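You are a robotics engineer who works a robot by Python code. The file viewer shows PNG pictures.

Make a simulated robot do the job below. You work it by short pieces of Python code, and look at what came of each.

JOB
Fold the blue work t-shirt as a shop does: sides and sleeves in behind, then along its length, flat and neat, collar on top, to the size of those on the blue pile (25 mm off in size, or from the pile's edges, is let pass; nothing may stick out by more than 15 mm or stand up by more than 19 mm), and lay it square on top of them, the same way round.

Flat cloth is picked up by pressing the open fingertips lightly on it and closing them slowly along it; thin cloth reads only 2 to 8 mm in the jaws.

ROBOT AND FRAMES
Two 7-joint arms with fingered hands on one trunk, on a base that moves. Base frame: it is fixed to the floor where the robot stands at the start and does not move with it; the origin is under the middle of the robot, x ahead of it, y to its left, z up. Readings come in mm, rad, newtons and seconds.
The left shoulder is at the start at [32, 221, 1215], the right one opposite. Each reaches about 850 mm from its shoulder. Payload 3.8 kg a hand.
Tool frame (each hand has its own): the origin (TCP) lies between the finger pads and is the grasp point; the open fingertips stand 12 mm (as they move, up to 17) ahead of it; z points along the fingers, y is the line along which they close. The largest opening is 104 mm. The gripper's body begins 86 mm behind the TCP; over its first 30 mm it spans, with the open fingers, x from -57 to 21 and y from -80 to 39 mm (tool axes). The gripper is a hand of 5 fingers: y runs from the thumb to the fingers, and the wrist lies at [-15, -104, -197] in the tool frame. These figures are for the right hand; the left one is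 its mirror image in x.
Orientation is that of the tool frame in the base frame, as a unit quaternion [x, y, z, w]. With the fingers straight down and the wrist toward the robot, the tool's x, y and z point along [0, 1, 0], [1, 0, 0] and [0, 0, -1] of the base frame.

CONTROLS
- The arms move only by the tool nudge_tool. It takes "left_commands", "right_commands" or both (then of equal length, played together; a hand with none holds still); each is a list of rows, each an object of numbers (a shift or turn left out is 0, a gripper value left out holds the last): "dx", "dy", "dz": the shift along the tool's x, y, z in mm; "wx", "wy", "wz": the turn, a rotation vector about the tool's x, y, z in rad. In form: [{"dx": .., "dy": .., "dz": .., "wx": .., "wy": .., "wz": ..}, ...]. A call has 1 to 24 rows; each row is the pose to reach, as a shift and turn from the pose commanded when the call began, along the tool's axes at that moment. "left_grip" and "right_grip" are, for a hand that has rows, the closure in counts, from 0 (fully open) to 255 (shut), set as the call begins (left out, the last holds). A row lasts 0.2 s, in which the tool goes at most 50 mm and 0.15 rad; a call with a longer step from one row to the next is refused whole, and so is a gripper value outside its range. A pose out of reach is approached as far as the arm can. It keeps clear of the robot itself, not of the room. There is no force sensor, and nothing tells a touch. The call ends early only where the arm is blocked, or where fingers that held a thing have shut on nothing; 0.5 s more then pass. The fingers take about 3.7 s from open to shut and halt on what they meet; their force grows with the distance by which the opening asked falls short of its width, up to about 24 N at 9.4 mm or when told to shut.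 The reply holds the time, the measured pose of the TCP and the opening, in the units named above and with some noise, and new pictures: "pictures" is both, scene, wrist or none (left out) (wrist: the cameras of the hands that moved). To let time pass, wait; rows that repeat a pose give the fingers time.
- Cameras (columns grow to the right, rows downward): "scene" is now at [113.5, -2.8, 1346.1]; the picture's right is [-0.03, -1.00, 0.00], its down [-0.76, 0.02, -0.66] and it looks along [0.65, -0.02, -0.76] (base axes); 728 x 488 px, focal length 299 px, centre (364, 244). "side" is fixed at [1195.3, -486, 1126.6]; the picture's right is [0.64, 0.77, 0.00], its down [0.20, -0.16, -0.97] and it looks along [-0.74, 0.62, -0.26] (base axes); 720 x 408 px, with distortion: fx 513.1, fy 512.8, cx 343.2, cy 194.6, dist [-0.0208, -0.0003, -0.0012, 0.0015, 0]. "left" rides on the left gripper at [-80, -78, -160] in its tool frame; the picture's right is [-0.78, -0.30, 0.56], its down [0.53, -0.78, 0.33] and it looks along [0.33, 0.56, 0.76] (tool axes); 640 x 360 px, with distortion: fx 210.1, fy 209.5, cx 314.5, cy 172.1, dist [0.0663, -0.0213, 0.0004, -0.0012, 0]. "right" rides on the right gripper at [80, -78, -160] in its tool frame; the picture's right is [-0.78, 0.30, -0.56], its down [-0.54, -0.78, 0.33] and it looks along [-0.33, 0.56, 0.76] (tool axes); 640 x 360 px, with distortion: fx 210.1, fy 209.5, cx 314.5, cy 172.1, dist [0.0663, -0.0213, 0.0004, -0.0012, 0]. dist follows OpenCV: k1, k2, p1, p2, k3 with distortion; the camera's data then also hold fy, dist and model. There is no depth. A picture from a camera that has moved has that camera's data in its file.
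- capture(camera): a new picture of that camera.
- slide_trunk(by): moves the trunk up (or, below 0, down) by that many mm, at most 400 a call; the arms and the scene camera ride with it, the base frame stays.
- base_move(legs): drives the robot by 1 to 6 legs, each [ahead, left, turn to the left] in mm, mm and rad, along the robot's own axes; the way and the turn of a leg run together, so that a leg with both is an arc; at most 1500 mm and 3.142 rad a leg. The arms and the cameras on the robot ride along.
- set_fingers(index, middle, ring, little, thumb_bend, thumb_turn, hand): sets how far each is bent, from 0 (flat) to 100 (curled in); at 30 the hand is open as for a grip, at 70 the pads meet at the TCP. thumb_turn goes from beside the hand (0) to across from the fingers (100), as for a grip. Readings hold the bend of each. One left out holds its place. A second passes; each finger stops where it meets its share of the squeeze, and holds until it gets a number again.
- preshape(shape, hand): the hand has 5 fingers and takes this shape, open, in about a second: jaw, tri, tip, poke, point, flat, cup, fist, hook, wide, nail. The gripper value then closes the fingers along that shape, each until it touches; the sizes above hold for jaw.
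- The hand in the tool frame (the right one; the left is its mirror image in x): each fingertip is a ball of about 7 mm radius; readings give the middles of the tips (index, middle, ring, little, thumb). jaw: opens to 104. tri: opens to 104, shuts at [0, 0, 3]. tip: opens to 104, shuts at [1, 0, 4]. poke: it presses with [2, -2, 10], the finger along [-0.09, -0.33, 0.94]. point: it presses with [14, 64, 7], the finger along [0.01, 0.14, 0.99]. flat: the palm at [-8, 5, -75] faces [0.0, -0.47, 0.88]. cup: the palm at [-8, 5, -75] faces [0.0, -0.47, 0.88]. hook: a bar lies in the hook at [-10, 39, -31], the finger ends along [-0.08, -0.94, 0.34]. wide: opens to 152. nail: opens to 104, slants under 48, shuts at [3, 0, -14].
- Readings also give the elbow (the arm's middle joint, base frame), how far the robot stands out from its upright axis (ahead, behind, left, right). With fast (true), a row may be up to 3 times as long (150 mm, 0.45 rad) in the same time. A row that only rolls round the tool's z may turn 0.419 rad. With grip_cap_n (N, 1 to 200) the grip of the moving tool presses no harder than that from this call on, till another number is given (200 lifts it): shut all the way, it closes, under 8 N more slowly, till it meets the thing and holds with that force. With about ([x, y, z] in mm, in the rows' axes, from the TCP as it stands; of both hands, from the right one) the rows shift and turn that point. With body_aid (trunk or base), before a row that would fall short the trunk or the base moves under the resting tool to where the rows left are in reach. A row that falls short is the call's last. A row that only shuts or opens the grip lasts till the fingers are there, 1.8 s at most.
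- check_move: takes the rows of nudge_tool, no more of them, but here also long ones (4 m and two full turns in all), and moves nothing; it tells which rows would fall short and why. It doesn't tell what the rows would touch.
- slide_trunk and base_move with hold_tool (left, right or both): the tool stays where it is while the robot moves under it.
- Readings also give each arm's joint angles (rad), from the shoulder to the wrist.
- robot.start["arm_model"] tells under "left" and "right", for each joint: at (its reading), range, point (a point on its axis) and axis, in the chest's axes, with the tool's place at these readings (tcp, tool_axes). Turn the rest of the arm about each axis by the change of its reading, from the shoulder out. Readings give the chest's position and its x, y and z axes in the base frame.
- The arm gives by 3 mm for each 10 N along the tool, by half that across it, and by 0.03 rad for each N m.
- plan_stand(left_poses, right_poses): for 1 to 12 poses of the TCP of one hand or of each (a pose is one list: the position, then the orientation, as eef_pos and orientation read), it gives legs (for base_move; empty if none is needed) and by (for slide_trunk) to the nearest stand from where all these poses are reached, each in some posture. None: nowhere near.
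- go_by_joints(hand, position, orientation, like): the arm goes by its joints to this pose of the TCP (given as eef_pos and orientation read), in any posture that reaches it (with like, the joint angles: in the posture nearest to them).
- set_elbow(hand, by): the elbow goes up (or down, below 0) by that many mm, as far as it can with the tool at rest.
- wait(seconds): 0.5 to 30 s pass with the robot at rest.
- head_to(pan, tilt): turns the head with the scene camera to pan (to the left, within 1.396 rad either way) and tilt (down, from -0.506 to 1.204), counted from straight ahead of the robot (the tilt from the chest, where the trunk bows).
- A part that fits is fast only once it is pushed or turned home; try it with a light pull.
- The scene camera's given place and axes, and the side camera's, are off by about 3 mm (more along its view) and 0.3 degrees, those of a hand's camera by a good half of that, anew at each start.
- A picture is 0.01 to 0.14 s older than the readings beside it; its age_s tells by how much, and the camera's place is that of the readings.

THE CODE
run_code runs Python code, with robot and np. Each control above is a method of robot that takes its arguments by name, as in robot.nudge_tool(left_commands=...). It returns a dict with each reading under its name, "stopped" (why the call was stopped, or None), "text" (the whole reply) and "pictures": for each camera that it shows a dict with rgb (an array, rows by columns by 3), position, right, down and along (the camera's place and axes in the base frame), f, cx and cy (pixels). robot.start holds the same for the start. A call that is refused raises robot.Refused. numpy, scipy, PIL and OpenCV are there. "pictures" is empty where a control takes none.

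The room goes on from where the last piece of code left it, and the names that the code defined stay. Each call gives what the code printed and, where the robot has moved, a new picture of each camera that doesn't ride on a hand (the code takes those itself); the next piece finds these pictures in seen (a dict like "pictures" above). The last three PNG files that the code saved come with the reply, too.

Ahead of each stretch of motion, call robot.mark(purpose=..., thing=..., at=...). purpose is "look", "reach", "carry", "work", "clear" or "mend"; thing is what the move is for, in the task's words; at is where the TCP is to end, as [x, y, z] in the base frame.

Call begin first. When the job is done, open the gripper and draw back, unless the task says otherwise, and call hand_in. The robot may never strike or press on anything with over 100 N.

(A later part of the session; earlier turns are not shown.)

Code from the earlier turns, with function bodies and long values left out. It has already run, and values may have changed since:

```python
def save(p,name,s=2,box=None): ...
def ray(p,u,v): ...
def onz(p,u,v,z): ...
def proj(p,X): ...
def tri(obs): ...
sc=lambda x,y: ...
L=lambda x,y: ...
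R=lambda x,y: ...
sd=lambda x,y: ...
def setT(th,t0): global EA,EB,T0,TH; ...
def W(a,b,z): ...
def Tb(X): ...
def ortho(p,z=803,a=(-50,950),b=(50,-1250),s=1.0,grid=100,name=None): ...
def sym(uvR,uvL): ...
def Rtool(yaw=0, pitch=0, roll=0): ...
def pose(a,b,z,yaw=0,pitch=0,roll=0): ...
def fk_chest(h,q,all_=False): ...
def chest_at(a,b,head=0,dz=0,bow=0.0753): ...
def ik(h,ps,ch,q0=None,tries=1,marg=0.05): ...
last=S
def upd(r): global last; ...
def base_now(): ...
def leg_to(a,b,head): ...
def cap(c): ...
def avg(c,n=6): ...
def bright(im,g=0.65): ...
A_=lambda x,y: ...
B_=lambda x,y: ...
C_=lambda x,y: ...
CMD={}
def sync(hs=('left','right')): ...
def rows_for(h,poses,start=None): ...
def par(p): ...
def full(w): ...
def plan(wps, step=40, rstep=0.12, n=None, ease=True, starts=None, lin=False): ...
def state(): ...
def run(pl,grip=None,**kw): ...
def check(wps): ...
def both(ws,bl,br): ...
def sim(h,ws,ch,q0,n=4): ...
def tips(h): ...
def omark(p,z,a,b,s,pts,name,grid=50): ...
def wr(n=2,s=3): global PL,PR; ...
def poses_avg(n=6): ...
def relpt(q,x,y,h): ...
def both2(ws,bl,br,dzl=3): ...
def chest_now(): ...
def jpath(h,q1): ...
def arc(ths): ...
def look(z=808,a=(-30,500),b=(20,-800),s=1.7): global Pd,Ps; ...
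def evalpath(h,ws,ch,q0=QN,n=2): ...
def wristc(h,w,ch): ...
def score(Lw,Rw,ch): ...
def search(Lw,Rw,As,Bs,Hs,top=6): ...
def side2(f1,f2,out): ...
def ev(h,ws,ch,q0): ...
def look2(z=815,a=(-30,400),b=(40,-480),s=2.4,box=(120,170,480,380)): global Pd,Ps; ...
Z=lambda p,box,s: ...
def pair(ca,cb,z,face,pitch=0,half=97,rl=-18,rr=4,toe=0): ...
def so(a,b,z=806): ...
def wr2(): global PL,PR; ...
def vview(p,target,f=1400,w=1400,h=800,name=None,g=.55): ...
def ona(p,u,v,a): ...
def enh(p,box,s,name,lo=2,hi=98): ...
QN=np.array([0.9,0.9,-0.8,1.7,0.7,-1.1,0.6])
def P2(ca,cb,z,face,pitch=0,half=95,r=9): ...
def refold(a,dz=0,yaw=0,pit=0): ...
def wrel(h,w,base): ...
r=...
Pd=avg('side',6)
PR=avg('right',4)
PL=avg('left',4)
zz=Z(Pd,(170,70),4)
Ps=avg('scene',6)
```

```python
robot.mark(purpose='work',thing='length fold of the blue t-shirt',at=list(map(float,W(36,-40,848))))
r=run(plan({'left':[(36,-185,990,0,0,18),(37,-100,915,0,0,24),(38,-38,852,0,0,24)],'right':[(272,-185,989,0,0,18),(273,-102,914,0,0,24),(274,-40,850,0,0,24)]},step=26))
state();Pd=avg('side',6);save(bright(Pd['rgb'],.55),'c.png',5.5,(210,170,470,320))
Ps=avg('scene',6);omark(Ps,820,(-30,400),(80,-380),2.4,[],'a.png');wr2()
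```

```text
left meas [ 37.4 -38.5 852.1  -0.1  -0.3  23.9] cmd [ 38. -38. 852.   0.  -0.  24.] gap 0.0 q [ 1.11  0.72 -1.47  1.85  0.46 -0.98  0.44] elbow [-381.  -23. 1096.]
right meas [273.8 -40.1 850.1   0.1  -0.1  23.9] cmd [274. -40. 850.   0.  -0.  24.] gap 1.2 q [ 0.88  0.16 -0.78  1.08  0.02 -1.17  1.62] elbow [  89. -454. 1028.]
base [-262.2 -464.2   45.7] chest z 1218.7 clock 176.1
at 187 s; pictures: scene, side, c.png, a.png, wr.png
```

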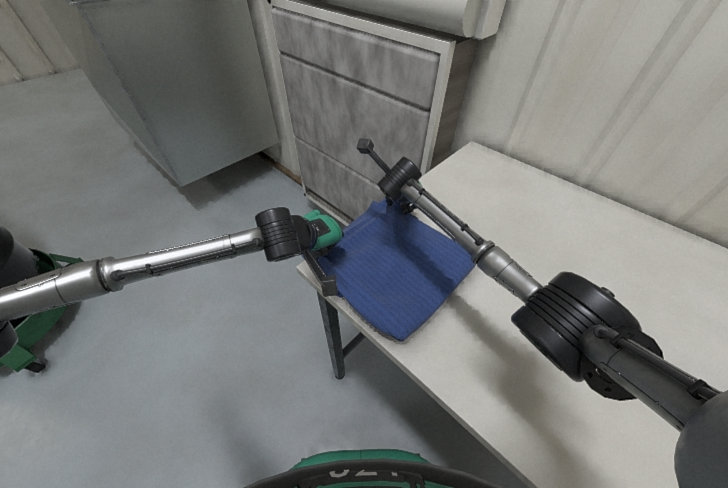

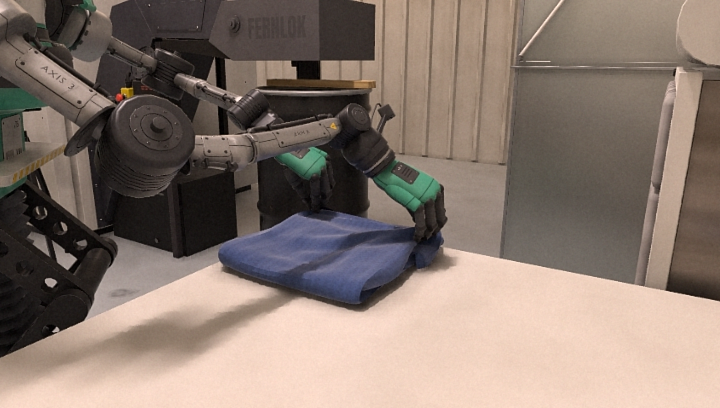

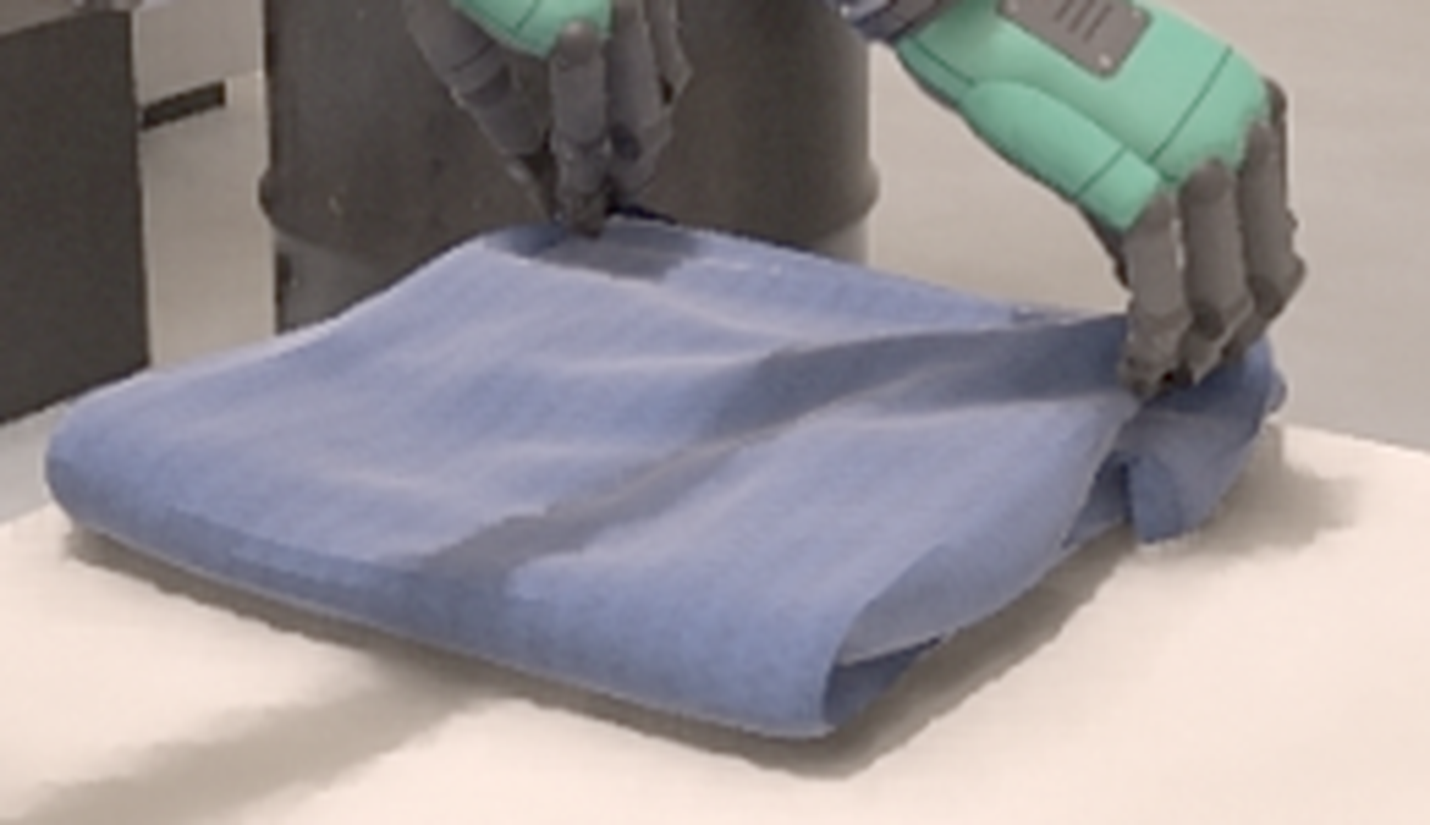

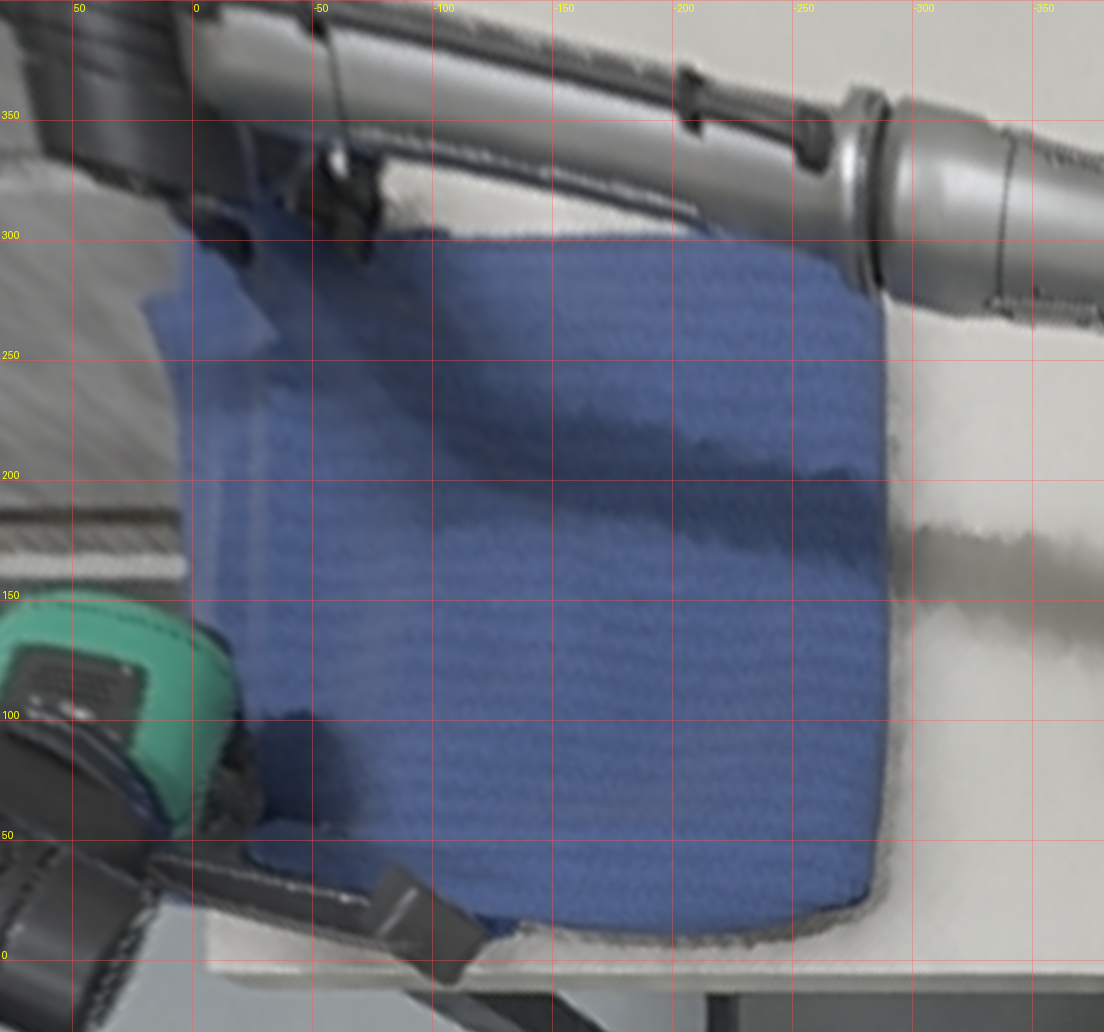

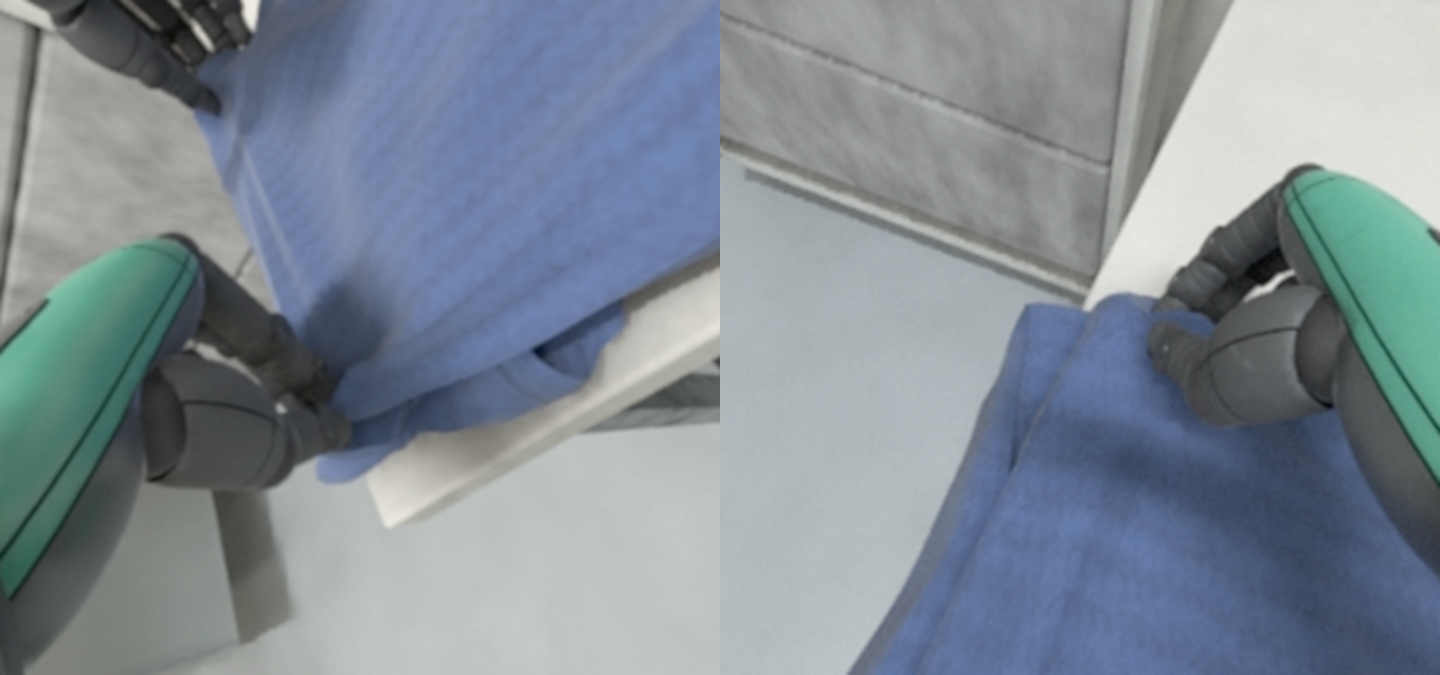

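```python
Pd=avg('side',10);Ps=avg('scene',10);PL=avg('left',8)
enh(Ps,(285,185,495,355),6.5,'s.png')
save(bright(PL['rgb'],.6),'l.png',3,(280,0,640,300))
omark(PL,825,(-30,330),(60,-340),2.6,[],'b.png',grid=25)
```

```text
at 189 s; pictures: s.png, l.png, b.png
```

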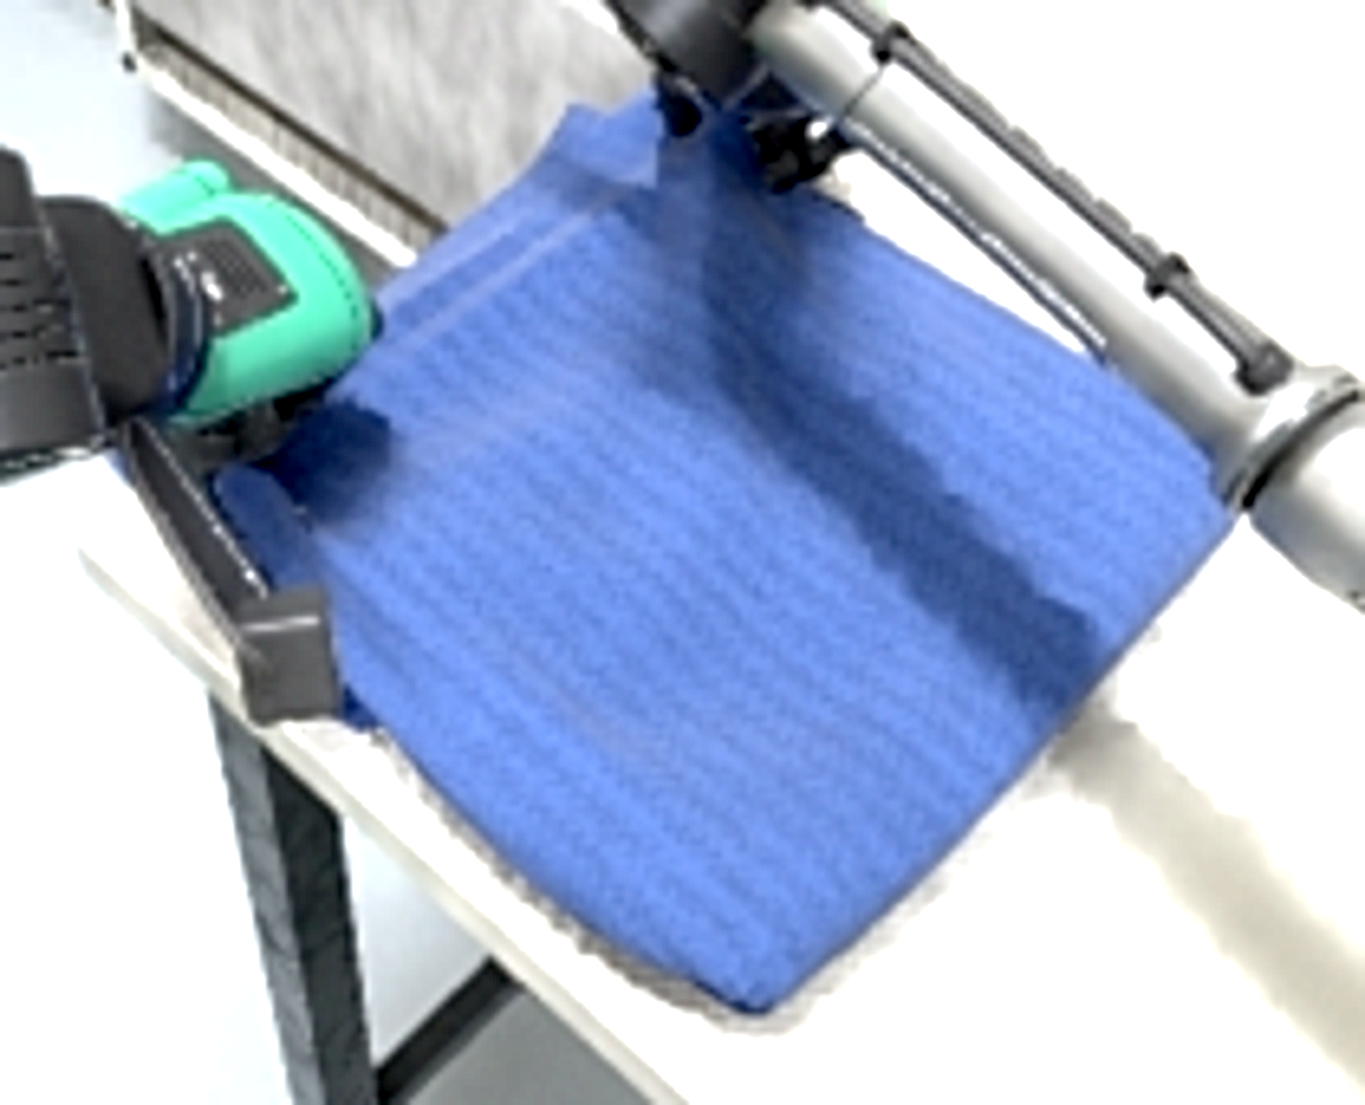

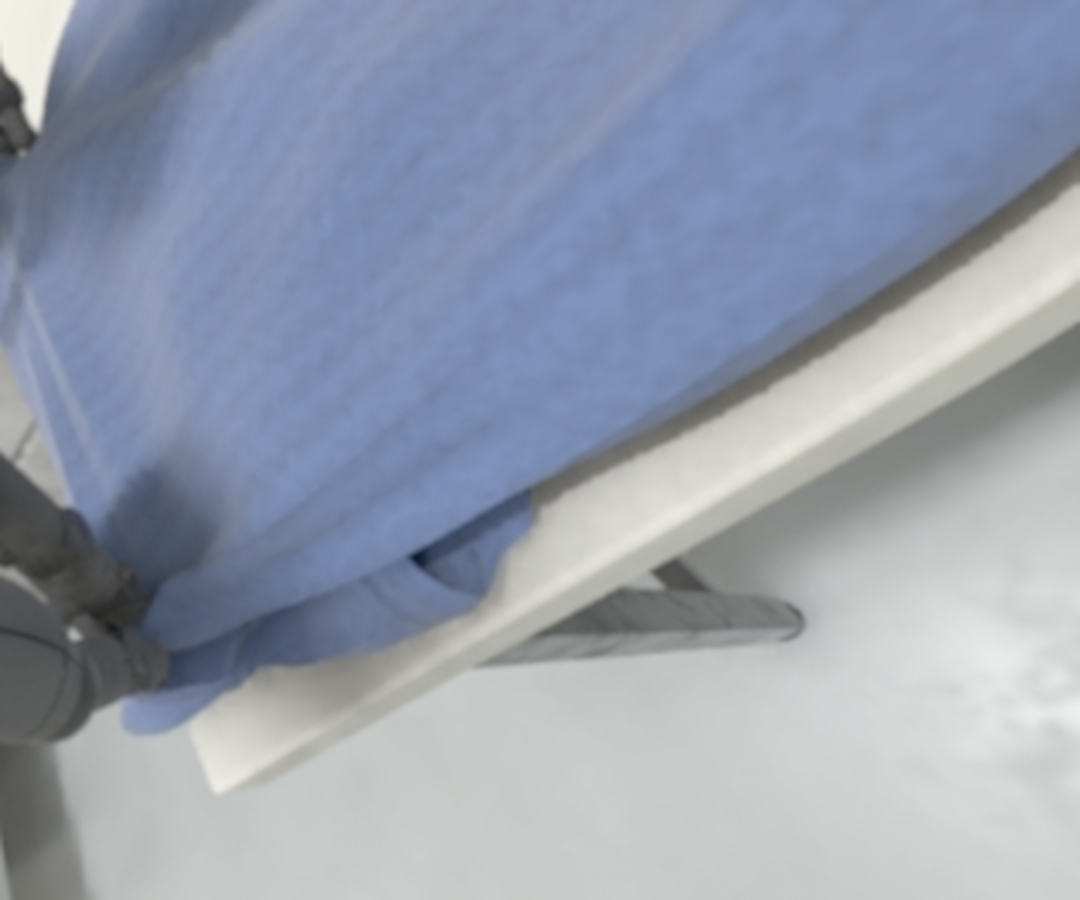

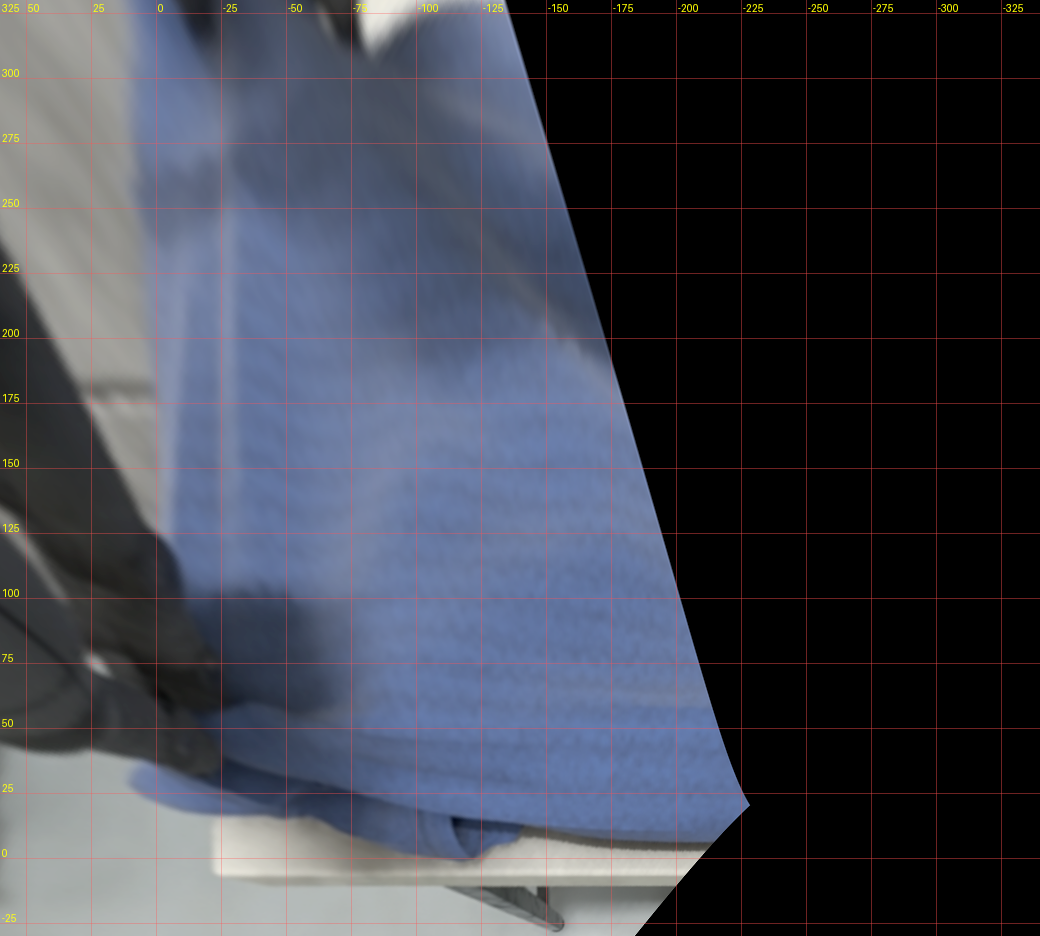

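```python
r=run(plan({'left':[(38,-26,848,0,0,20)],'right':[(274,-28,846,0,0,20)]},n=3,ease=False))
Pd=avg('side',6);save(bright(Pd['rgb'],.55),'c.png',5.5,(210,170,470,320))
Ps=avg('scene',6);omark(Ps,820,(-30,400),(80,-380),2.4,[],'a.png');state()
```

```text
left meas [ 38.1 -26.1 849.1  -0.2  -0.1  20.5] cmd [ 38. -26. 848.   0.  -0.  20.] gap 0.0 q [ 1.12  0.74 -1.46  1.8   0.56 -0.91  0.38] elbow [-385.  -20. 1100.]
right meas [274.6 -28.4 845.    0.1   0.1  19.9] cmd [274. -28. 846.   0.  -0.  20.] gap 1.2 q [ 0.95  0.07 -0.8   0.92  0.01 -1.18  1.59] elbow [  82. -426. 1045.]
base [-262.2 -464.2   45.7] chest z 1218.7 clock 190.5
at 192 s; pictures: scene, side, c.png, a.png
```

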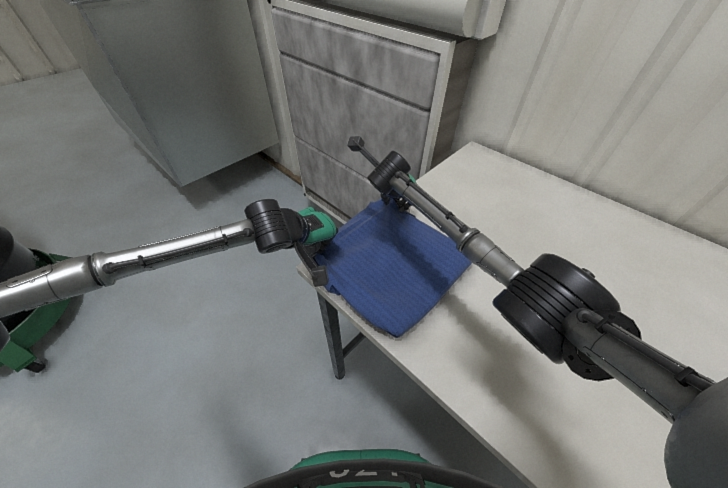

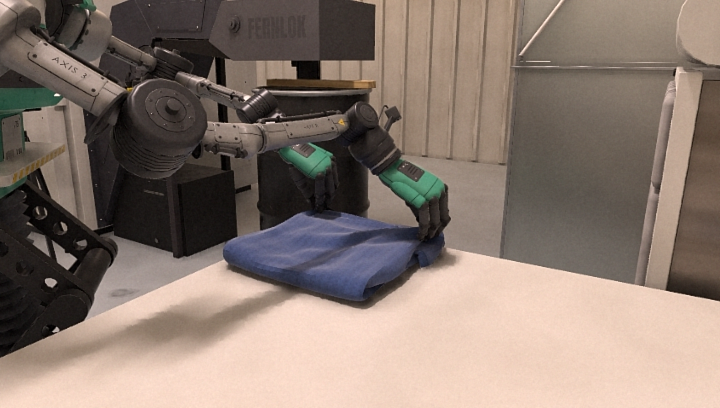

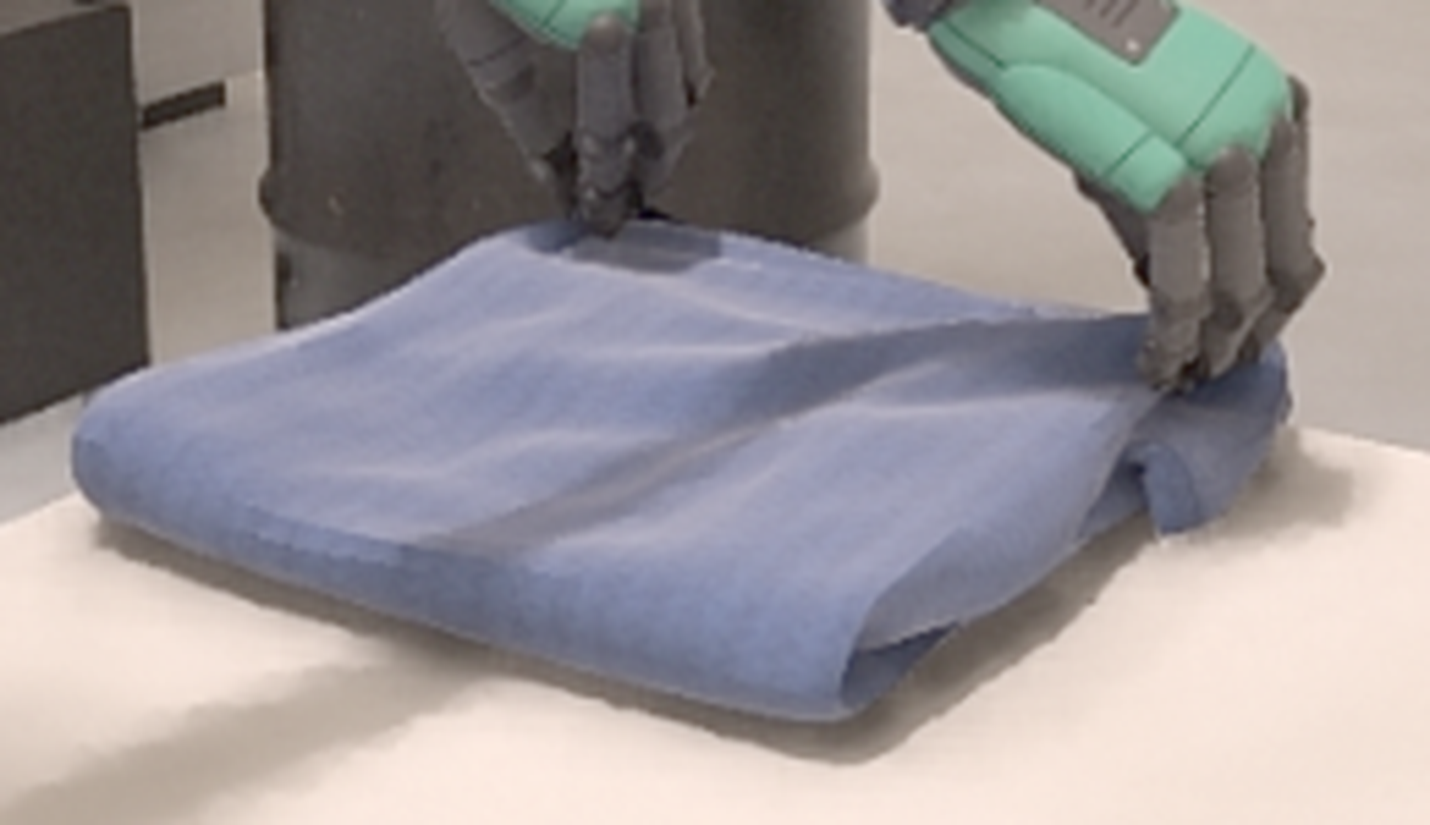

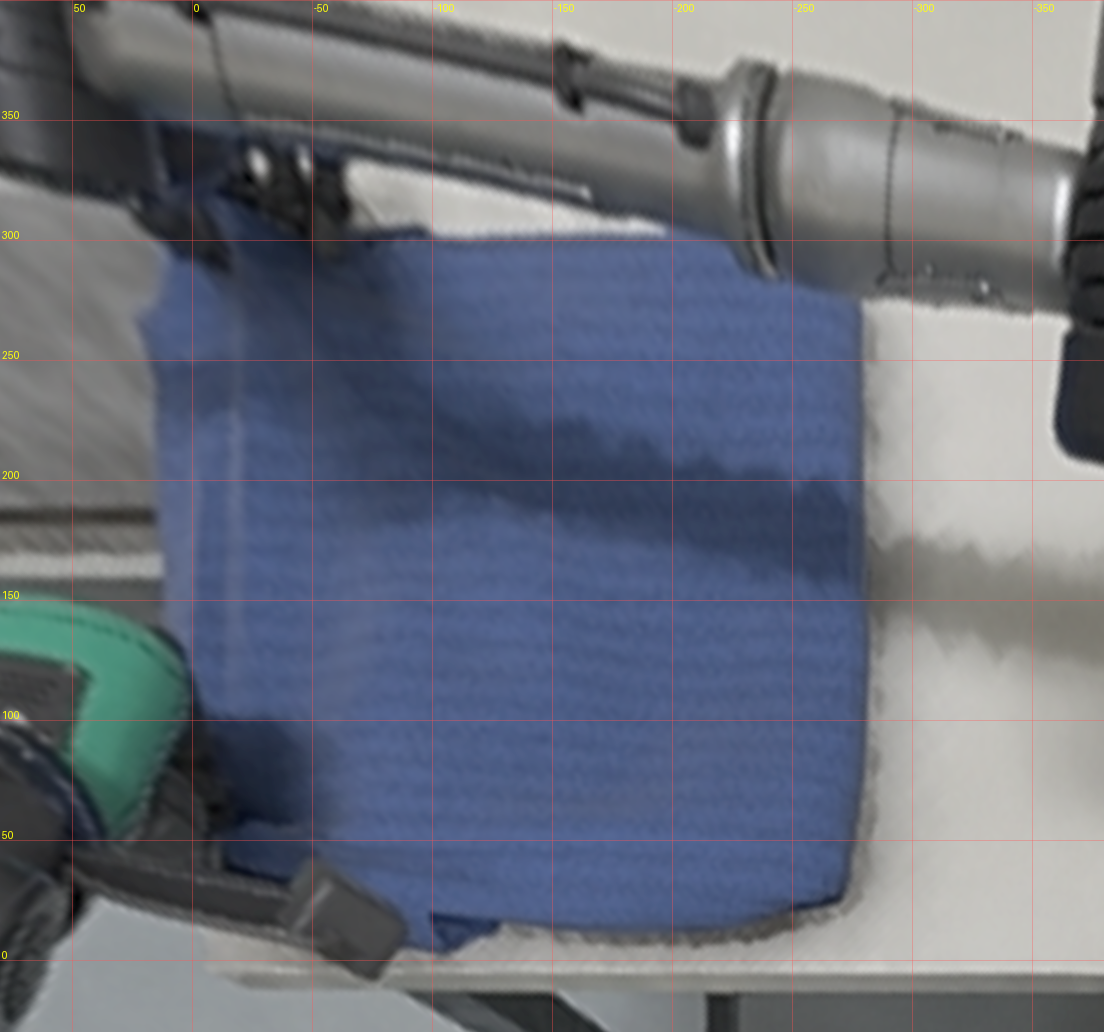

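```python
robot.mark(purpose='clear',thing='hem of the blue t-shirt',at=list(map(float,W(38,-50,915))))
r=run(plan({'left':[(38,-26,849,0,0,20)],'right':[(274,-28,847,0,0,20)]},n=5,ease=False),grip=135)
r=run(plan({'left':[(38,-34,880,0,0,18),(42,-70,915,8,0,10)],'right':[(274,-36,878,0,0,18),(270,-75,915,8,0,14)]},step=25))
state()
Pd=avg('side',6);save(bright(Pd['rgb'],.55),'c.png',5.5,(210,170,470,320))
Ps=avg('scene',6);omark(Ps,820,(-30,400),(80,-380),2.4,[],'a.png')
b0=base_now()
for base,dz in [(b0,0),(b0,60),((-280,-560,46),60),((-280,-620,50),60),((-265,-600,55),60)]:
  ch=chest_at(*base,dz)
  for yaw,pit,rol in [(90,40,-10),(90,40,-20),(80,40,-12),(90,25,-12)]:
    e,q=ik('left',pose(62,-268,830,yaw,pit,rol),ch,q0=[0.8,0.1,-1.6,1.5,-0.3,-1.6,2.1]);e2,q2=ik('right',pose(250,-268,830,90,pit,8),ch,q0=QN)
    print(np.round(base),dz,yaw,pit,rol,round(e,1),q.round(2),round(e2,1),q2.round(2))
```

```text
left meas [ 41.9 -70.7 915.2   7.9  -0.1  10.1] cmd [ 42. -70. 915.   8.  -0.  10.] gap 48.8 q [ 1.17  0.72 -1.35  1.93  0.74 -1.11  0.54] elbow [-375.  -16. 1114.]
right meas [270.5 -75.3 914.5   8.2  -0.2  14.1] cmd [270. -75. 915.   8.  -0.  14.] gap 48.8 q [ 0.93  0.26 -0.77  1.31  0.17 -1.42  1.36] elbow [ 117. -470. 1045.]
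base [-262.2 -464.2   45.7] chest z 1219.2 clock 195.9
[-262. -464.   46.] 0 90 40 -10 0.0 [ 0.33 -0.27 -1.35  1.21 -1.12 -1.96  1.84] 0.0 [ 0.72  1.16 -1.3   1.49  0.23  0.59  0.9 ]
[-262. -464.   46.] 0 90 40 -20 0.0 [ 0.43 -0.14 -1.51  1.34 -1.   -1.96  1.98] 0.0 [ 0.72  1.16 -1.3   1.49  0.23  0.59  0.9 ]
[-262. -464.   46.] 0 80 40 -12 0.0 [ 0.5  -0.1  -1.57  1.42 -0.9  -1.96  1.88] 0.0 [ 0.72  1.16 -1.3   1.49  0.23  0.59  0.9 ]
[-262. -464.   46.] 0 90 25 -12 0.0 [ 0.39 -0.17 -1.33  1.45 -0.84 -1.96  1.85] 0.0 [ 0.42  1.08 -0.75  1.59  2.23 -0.51 -1.22]
[-262. -464.   46.] 60 90 40 -10 0.0 [ 0.45 -0.32 -1.53  0.94 -0.83 -1.96  2.11] 0.0 [ 0.62  1.   -1.23  1.26  0.18  0.69  0.85]
[-262. -464.   46.] 60 90 40 -20 0.0 [ 0.5  -0.2  -1.67  1.09 -0.78 -1.94  2.23] 0.0 [ 0.62  1.   -1.23  1.26  0.18  0.69  0.85]
[-262. -464.   46.] 60 80 40 -12 0.0 [ 0.54 -0.16 -1.7   1.18 -0.73 -1.92  2.11] 0.0 [ 0.62  1.   -1.23  1.26  0.18  0.69  0.85]
[-262. -464.   46.] 60 90 25 -12 0.0 [ 0.56 -0.17 -1.57  1.26 -0.5  -1.96  2.15] 0.0 [ 1.01  1.07 -1.66  1.41  0.11  0.43  1.1 ]
[-280 -560   46] 60 90 40 -10 0.0 [ 0.73 -0.17 -1.69  1.02 -0.46 -1.91  2.19] 0.0 [ 0.86  0.73 -1.41  0.97  0.21  0.68  0.92]
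[-280 -560   46] 60 90 40 -20 0.0 [ 0.62 -0.05 -1.6   1.16 -0.71 -1.8   2.22] 0.0 [ 0.86  0.73 -1.41  0.97  0.21  0.68  0.92]
[-280 -560   46] 60 80 40 -12 0.0 [ 0.67 -0.01 -1.66  1.24 -0.64 -1.78  2.11] 0.0 [ 0.86  0.73 -1.41  0.97  0.21  0.68  0.92]
[-280 -560   46] 60 90 25 -12 0.0 [ 0.71 -0.02 -1.53  1.29 -0.37 -1.83  2.14] 0.0 [ 0.65  0.68 -0.85  1.11  2.12 -0.6  -1.31]
[-280 -620   50] 60 90 40 -10 0.0 [ 0.73 -0.13 -1.59  1.   -0.55 -1.76  2.13] 0.0 [ 0.89  0.65 -1.4   0.84  0.23  0.66  0.94]
[-280 -620   50] 60 90 40 -20 0.0 [ 0.76 -0.02 -1.69  1.14 -0.56 -1.71  2.27] 0.0 [ 0.89  0.65 -1.4   0.84  0.23  0.66  0.94]
[-280 -620   50] 60 80 40 -12 0.0 [ 0.81  0.03 -1.74  1.22 -0.5  -1.68  2.17] 0.0 [ 0.89  0.65 -1.4   0.84  0.23  0.66  0.94]
[-280 -620   50] 60 90 25 -12 0.0 [ 0.8   0.01 -1.56  1.25 -0.29 -1.7   2.12] 0.0 [ 0.7   0.59 -0.8   0.99  2.05 -0.59 -1.27]
[-265 -600   55] 60 90 40 -10 0.0 [ 0.72 -0.19 -1.69  1.   -0.53 -1.77  2.14] 0.0 [ 0.73  0.87 -1.27  1.11  0.31  0.58  0.82]
[-265 -600   55] 60 90 40 -20 0.0 [ 0.75 -0.08 -1.77  1.14 -0.56 -1.72  2.28] 0.0 [ 0.73  0.87 -1.27  1.11  0.31  0.58  0.82]
[-265 -600   55] 60 80 40 -12 0.0 [ 0.77 -0.03 -1.77  1.22 -0.56 -1.68  2.14] 0.0 [ 0.73  0.87 -1.27  1.11  0.31  0.58  0.82]
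[-265 -600   55] 60 90 25 -12 0.0 [ 0.78 -0.05 -1.61  1.25 -0.32 -1.71  2.11] 0.0 [ 0.53  0.8  -0.78  1.24  2.14 -0.47 -1.25]
at 196 s; pictures: scene, side, c.png, a.png
```

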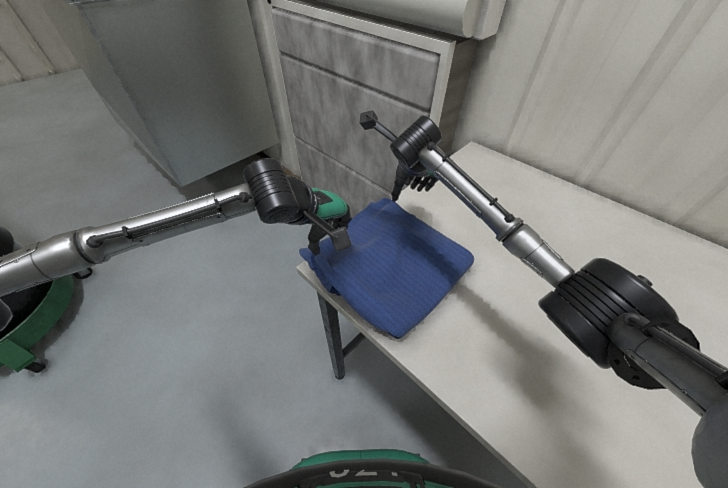

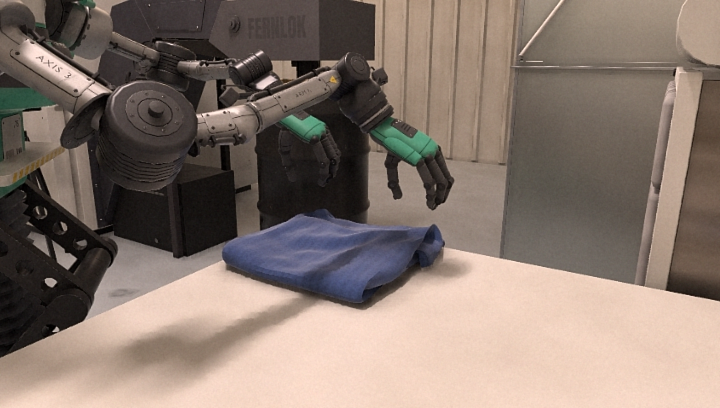

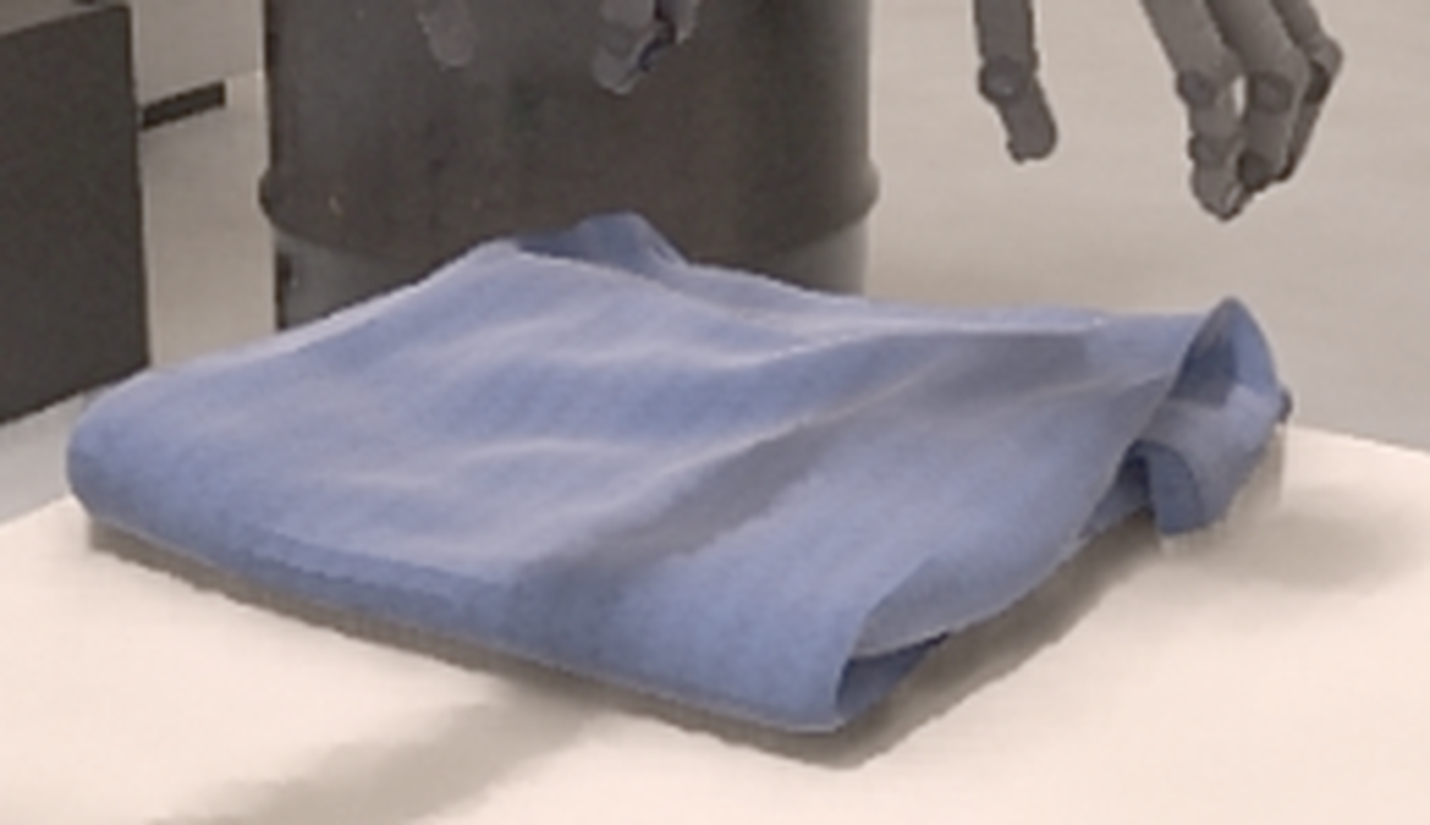

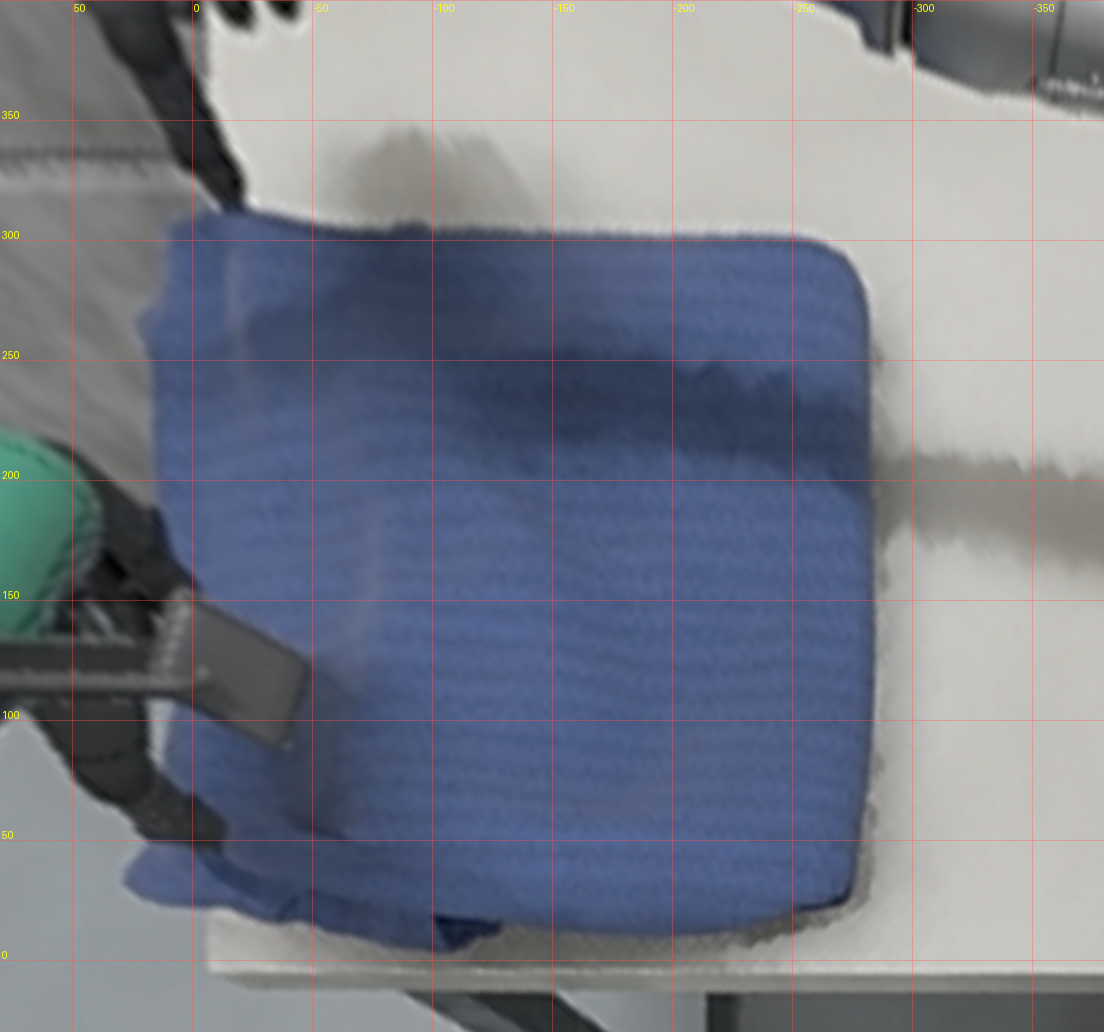

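```python
def relpose(h,base):
    # present pose of hand h after the base has gone to 'base'
    b0=base_now();w=par(CMD[h]);f0,f1=np.radians(b0[2]),np.radians(base[2]);d=w[:2]-np.array(b0[:2]);c,s=np.cos(f1-f0),np.sin(f1-f0)
    return np.r_[np.array(base[:2])+[c*d[0]-s*d[1],s*d[0]+c*d[1]],w[2],w[3]+base[2]-b0[2],w[4:]]
for base,dz in [((-265,-610,55),50),((-275,-650,55),50)]:
    ch=chest_at(*base,dz)
    f=np.radians(base[2]);cc=(base[0]+450*np.cos(f),base[1]+450*np.sin(f))
    seq=[pair(155,-320,870,85,42,95,-14,10),pair(155,-266,832,90,48,95,-14,10),pair(155,-255,900,90,25,95,-14,10),pair(150,-240,1020,85,5,95,-14,10),pair(130,-240,1150,75,0,95,-12,9),pair(cc[0],cc[1],1240,base[2],-5,95,-9,9)]
    print(base,np.round(cc))
    for i,h in enumerate(('left','right')):
        w0=relpose(h,base)+[0,0,dz,0,0,0]
        sim(h,[w0.round()]+[np.round(s[i]) for s in seq],ch,last[h+'_joint angles'],n=8)
```

```text
(-265, -610, 55) [  -7. -241.]
   [ -28. -172.  965.   17.    0.   10.] 0.0 [ 1.17  0.74 -1.35  1.95  0.74 -1.12  0.55]
   [  60. -312.  870.   85.   42.  -14.] 0.0 [ 0.62 -0.06 -1.59  1.33 -0.8  -1.78  1.96]
   [  60. -266.  832.   90.   48.  -14.] 0.0 [ 0.62 -0.15 -1.59  0.99 -0.84 -1.72  2.12]
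   [  60. -255.  900.   90.   25.  -14.] 0.0 [ 0.67  0.04 -1.33  1.53 -0.52 -1.74  1.82]
   [  55. -232. 1020.   85.    5.  -14.] 0.0 [ 0.79  0.07 -0.96  1.81 -0.09 -1.87  1.48]
   [  38. -215. 1150.   75.    0.  -12.] 0.0 [ 1.26  0.24 -0.96  1.85  0.56 -1.96  1.48]
   [ -85. -187. 1240.   55.   -5.   -9.] 0.0 [ 1.38  0.61 -0.72  2.01  1.12 -1.96  1.11]
   [ 197. -140.  965.   17.    0.   14.] 0.0 [ 0.93  0.26 -0.78  1.33  0.16 -1.44  1.37]
   [ 250. -328.  870.   85.   42.   10.] 0.0 [ 0.27  1.01 -0.69  1.45 -0.01  0.46  1.02]
   [ 250. -266.  832.   90.   48.   10.] 0.0 [ 0.52  0.7  -0.81  0.97 -0.12  0.75  0.99]
   [ 250. -255.  900.   90.   25.   10.] 0.0 [ 1.1   1.01 -1.49  1.38 -0.45  0.32  1.82]
   [ 245. -248. 1020.   85.    5.   10.] 0.0 [ 2.08  0.85 -2.39  1.53 -0.82  0.43  2.84]
   [ 222. -265. 1150.   75.    0.    9.] 32.6 [ 2.45  0.79 -2.52  1.54 -0.66  0.69  2.95]
   [  71. -296. 1240.   55.   -5.    9.] 141.9 [ 2.67  0.68 -2.52  1.68 -0.33  0.81  2.95]
(-275, -650, 55) [ -17. -281.]
   [ -38. -212.  965.   17.    0.   10.] 0.0 [ 1.17  0.74 -1.35  1.95  0.74 -1.12  0.55]
   [  60. -312.  870.   85.   42.  -14.] 0.0 [ 0.66 -0.03 -1.54  1.3  -0.77 -1.7   1.96]
   [  60. -266.  832.   90.   48.  -14.] 0.0 [ 0.67 -0.14 -1.54  0.93 -0.82 -1.64  2.14]
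   [  60. -255.  900.   90.   25.  -14.] 0.0 [ 0.72  0.06 -1.28  1.47 -0.48 -1.65  1.81]
   [  55. -232. 1020.   85.    5.  -14.] 0.0 [ 0.85  0.1  -0.93  1.72 -0.02 -1.78  1.45]
   [  38. -215. 1150.   75.    0.  -12.] 0.0 [ 1.09  0.09 -0.73  1.74  0.28 -1.96  1.18]
   [ -95. -227. 1240.   55.   -5.   -9.] 0.0 [ 1.38  0.61 -0.72  2.01  1.12 -1.96  1.11]
   [ 187. -180.  965.   17.    0.   14.] 0.0 [ 0.93  0.26 -0.78  1.33  0.16 -1.44  1.37]
   [ 250. -328.  870.   85.   42.   10.] 0.0 [ 0.5   0.95 -0.89  1.33  0.06  0.46  1.01]
   [ 250. -266.  832.   90.   48.   10.] 0.0 [ 0.71  0.59 -0.97  0.74 -0.03  0.8   0.97]
   [ 250. -255.  900.   90.   25.   10.] 0.0 [ 1.21  0.87 -1.61  1.2  -0.31  0.35  1.74]
   [ 245. -248. 1020.   85.    5.   10.] 0.0 [ 2.06  0.67 -2.45  1.33 -0.49  0.43  2.62]
   [ 222. -265. 1150.   75.    0.    9.] 23.3 [ 2.38  0.64 -2.52  1.4  -0.58  0.68  2.95]
   [  61. -336. 1240.   55.   -5.    9.] 141.9 [ 2.67  0.68 -2.52  1.68 -0.33  0.81  2.95]
at 196 s; pictures: none, as the robot has not moved
```

```python
robot.mark(purpose='reach',thing='side edges of the blue t-shirt near its fold',at=list(map(float,W(24,-195,836))))
r=run(plan({'left':[(30,-150,905,3,0,4),(24,-195,872,0,0,0)],'right':[(277,-150,905,3,0,5),(281,-190,872,0,0,0)]},step=32),grip=165)
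state();PL=avg('left',4);PR=avg('right',4)
omark(PL,828,(-40,120),(-120,-320),3.5,tips('left'),'o1.png',grid=20)
omark(PR,828,(200,360),(-120,-320),3.5,tips('right'),'o2.png',grid=20)
side2('o1.png','o2.png','o.png');wr2()
```

```text
left meas [  23.2 -195.4  871.8   -0.    -0.2    0. ] cmd [  24. -195.  872.    0.   -0.    0.] gap 36.7 q [ 1.04  0.68 -1.41  2.07  0.68 -1.05  0.65] elbow [-374.  -31. 1080.]
right meas [ 281.7 -190.3  871.     0.3   -0.2   -0.1] cmd [ 281. -190.  872.    0.   -0.    0.] gap 36.3 q [ 0.8   0.44 -0.8   1.5   0.15 -1.67  1.38] elbow [ 129. -529. 1026.]
base [-262.2 -464.2   45.7] chest z 1218.6 clock 197.8
at 198 s; pictures: scene, side, o2.png, o.png, wr.png
```

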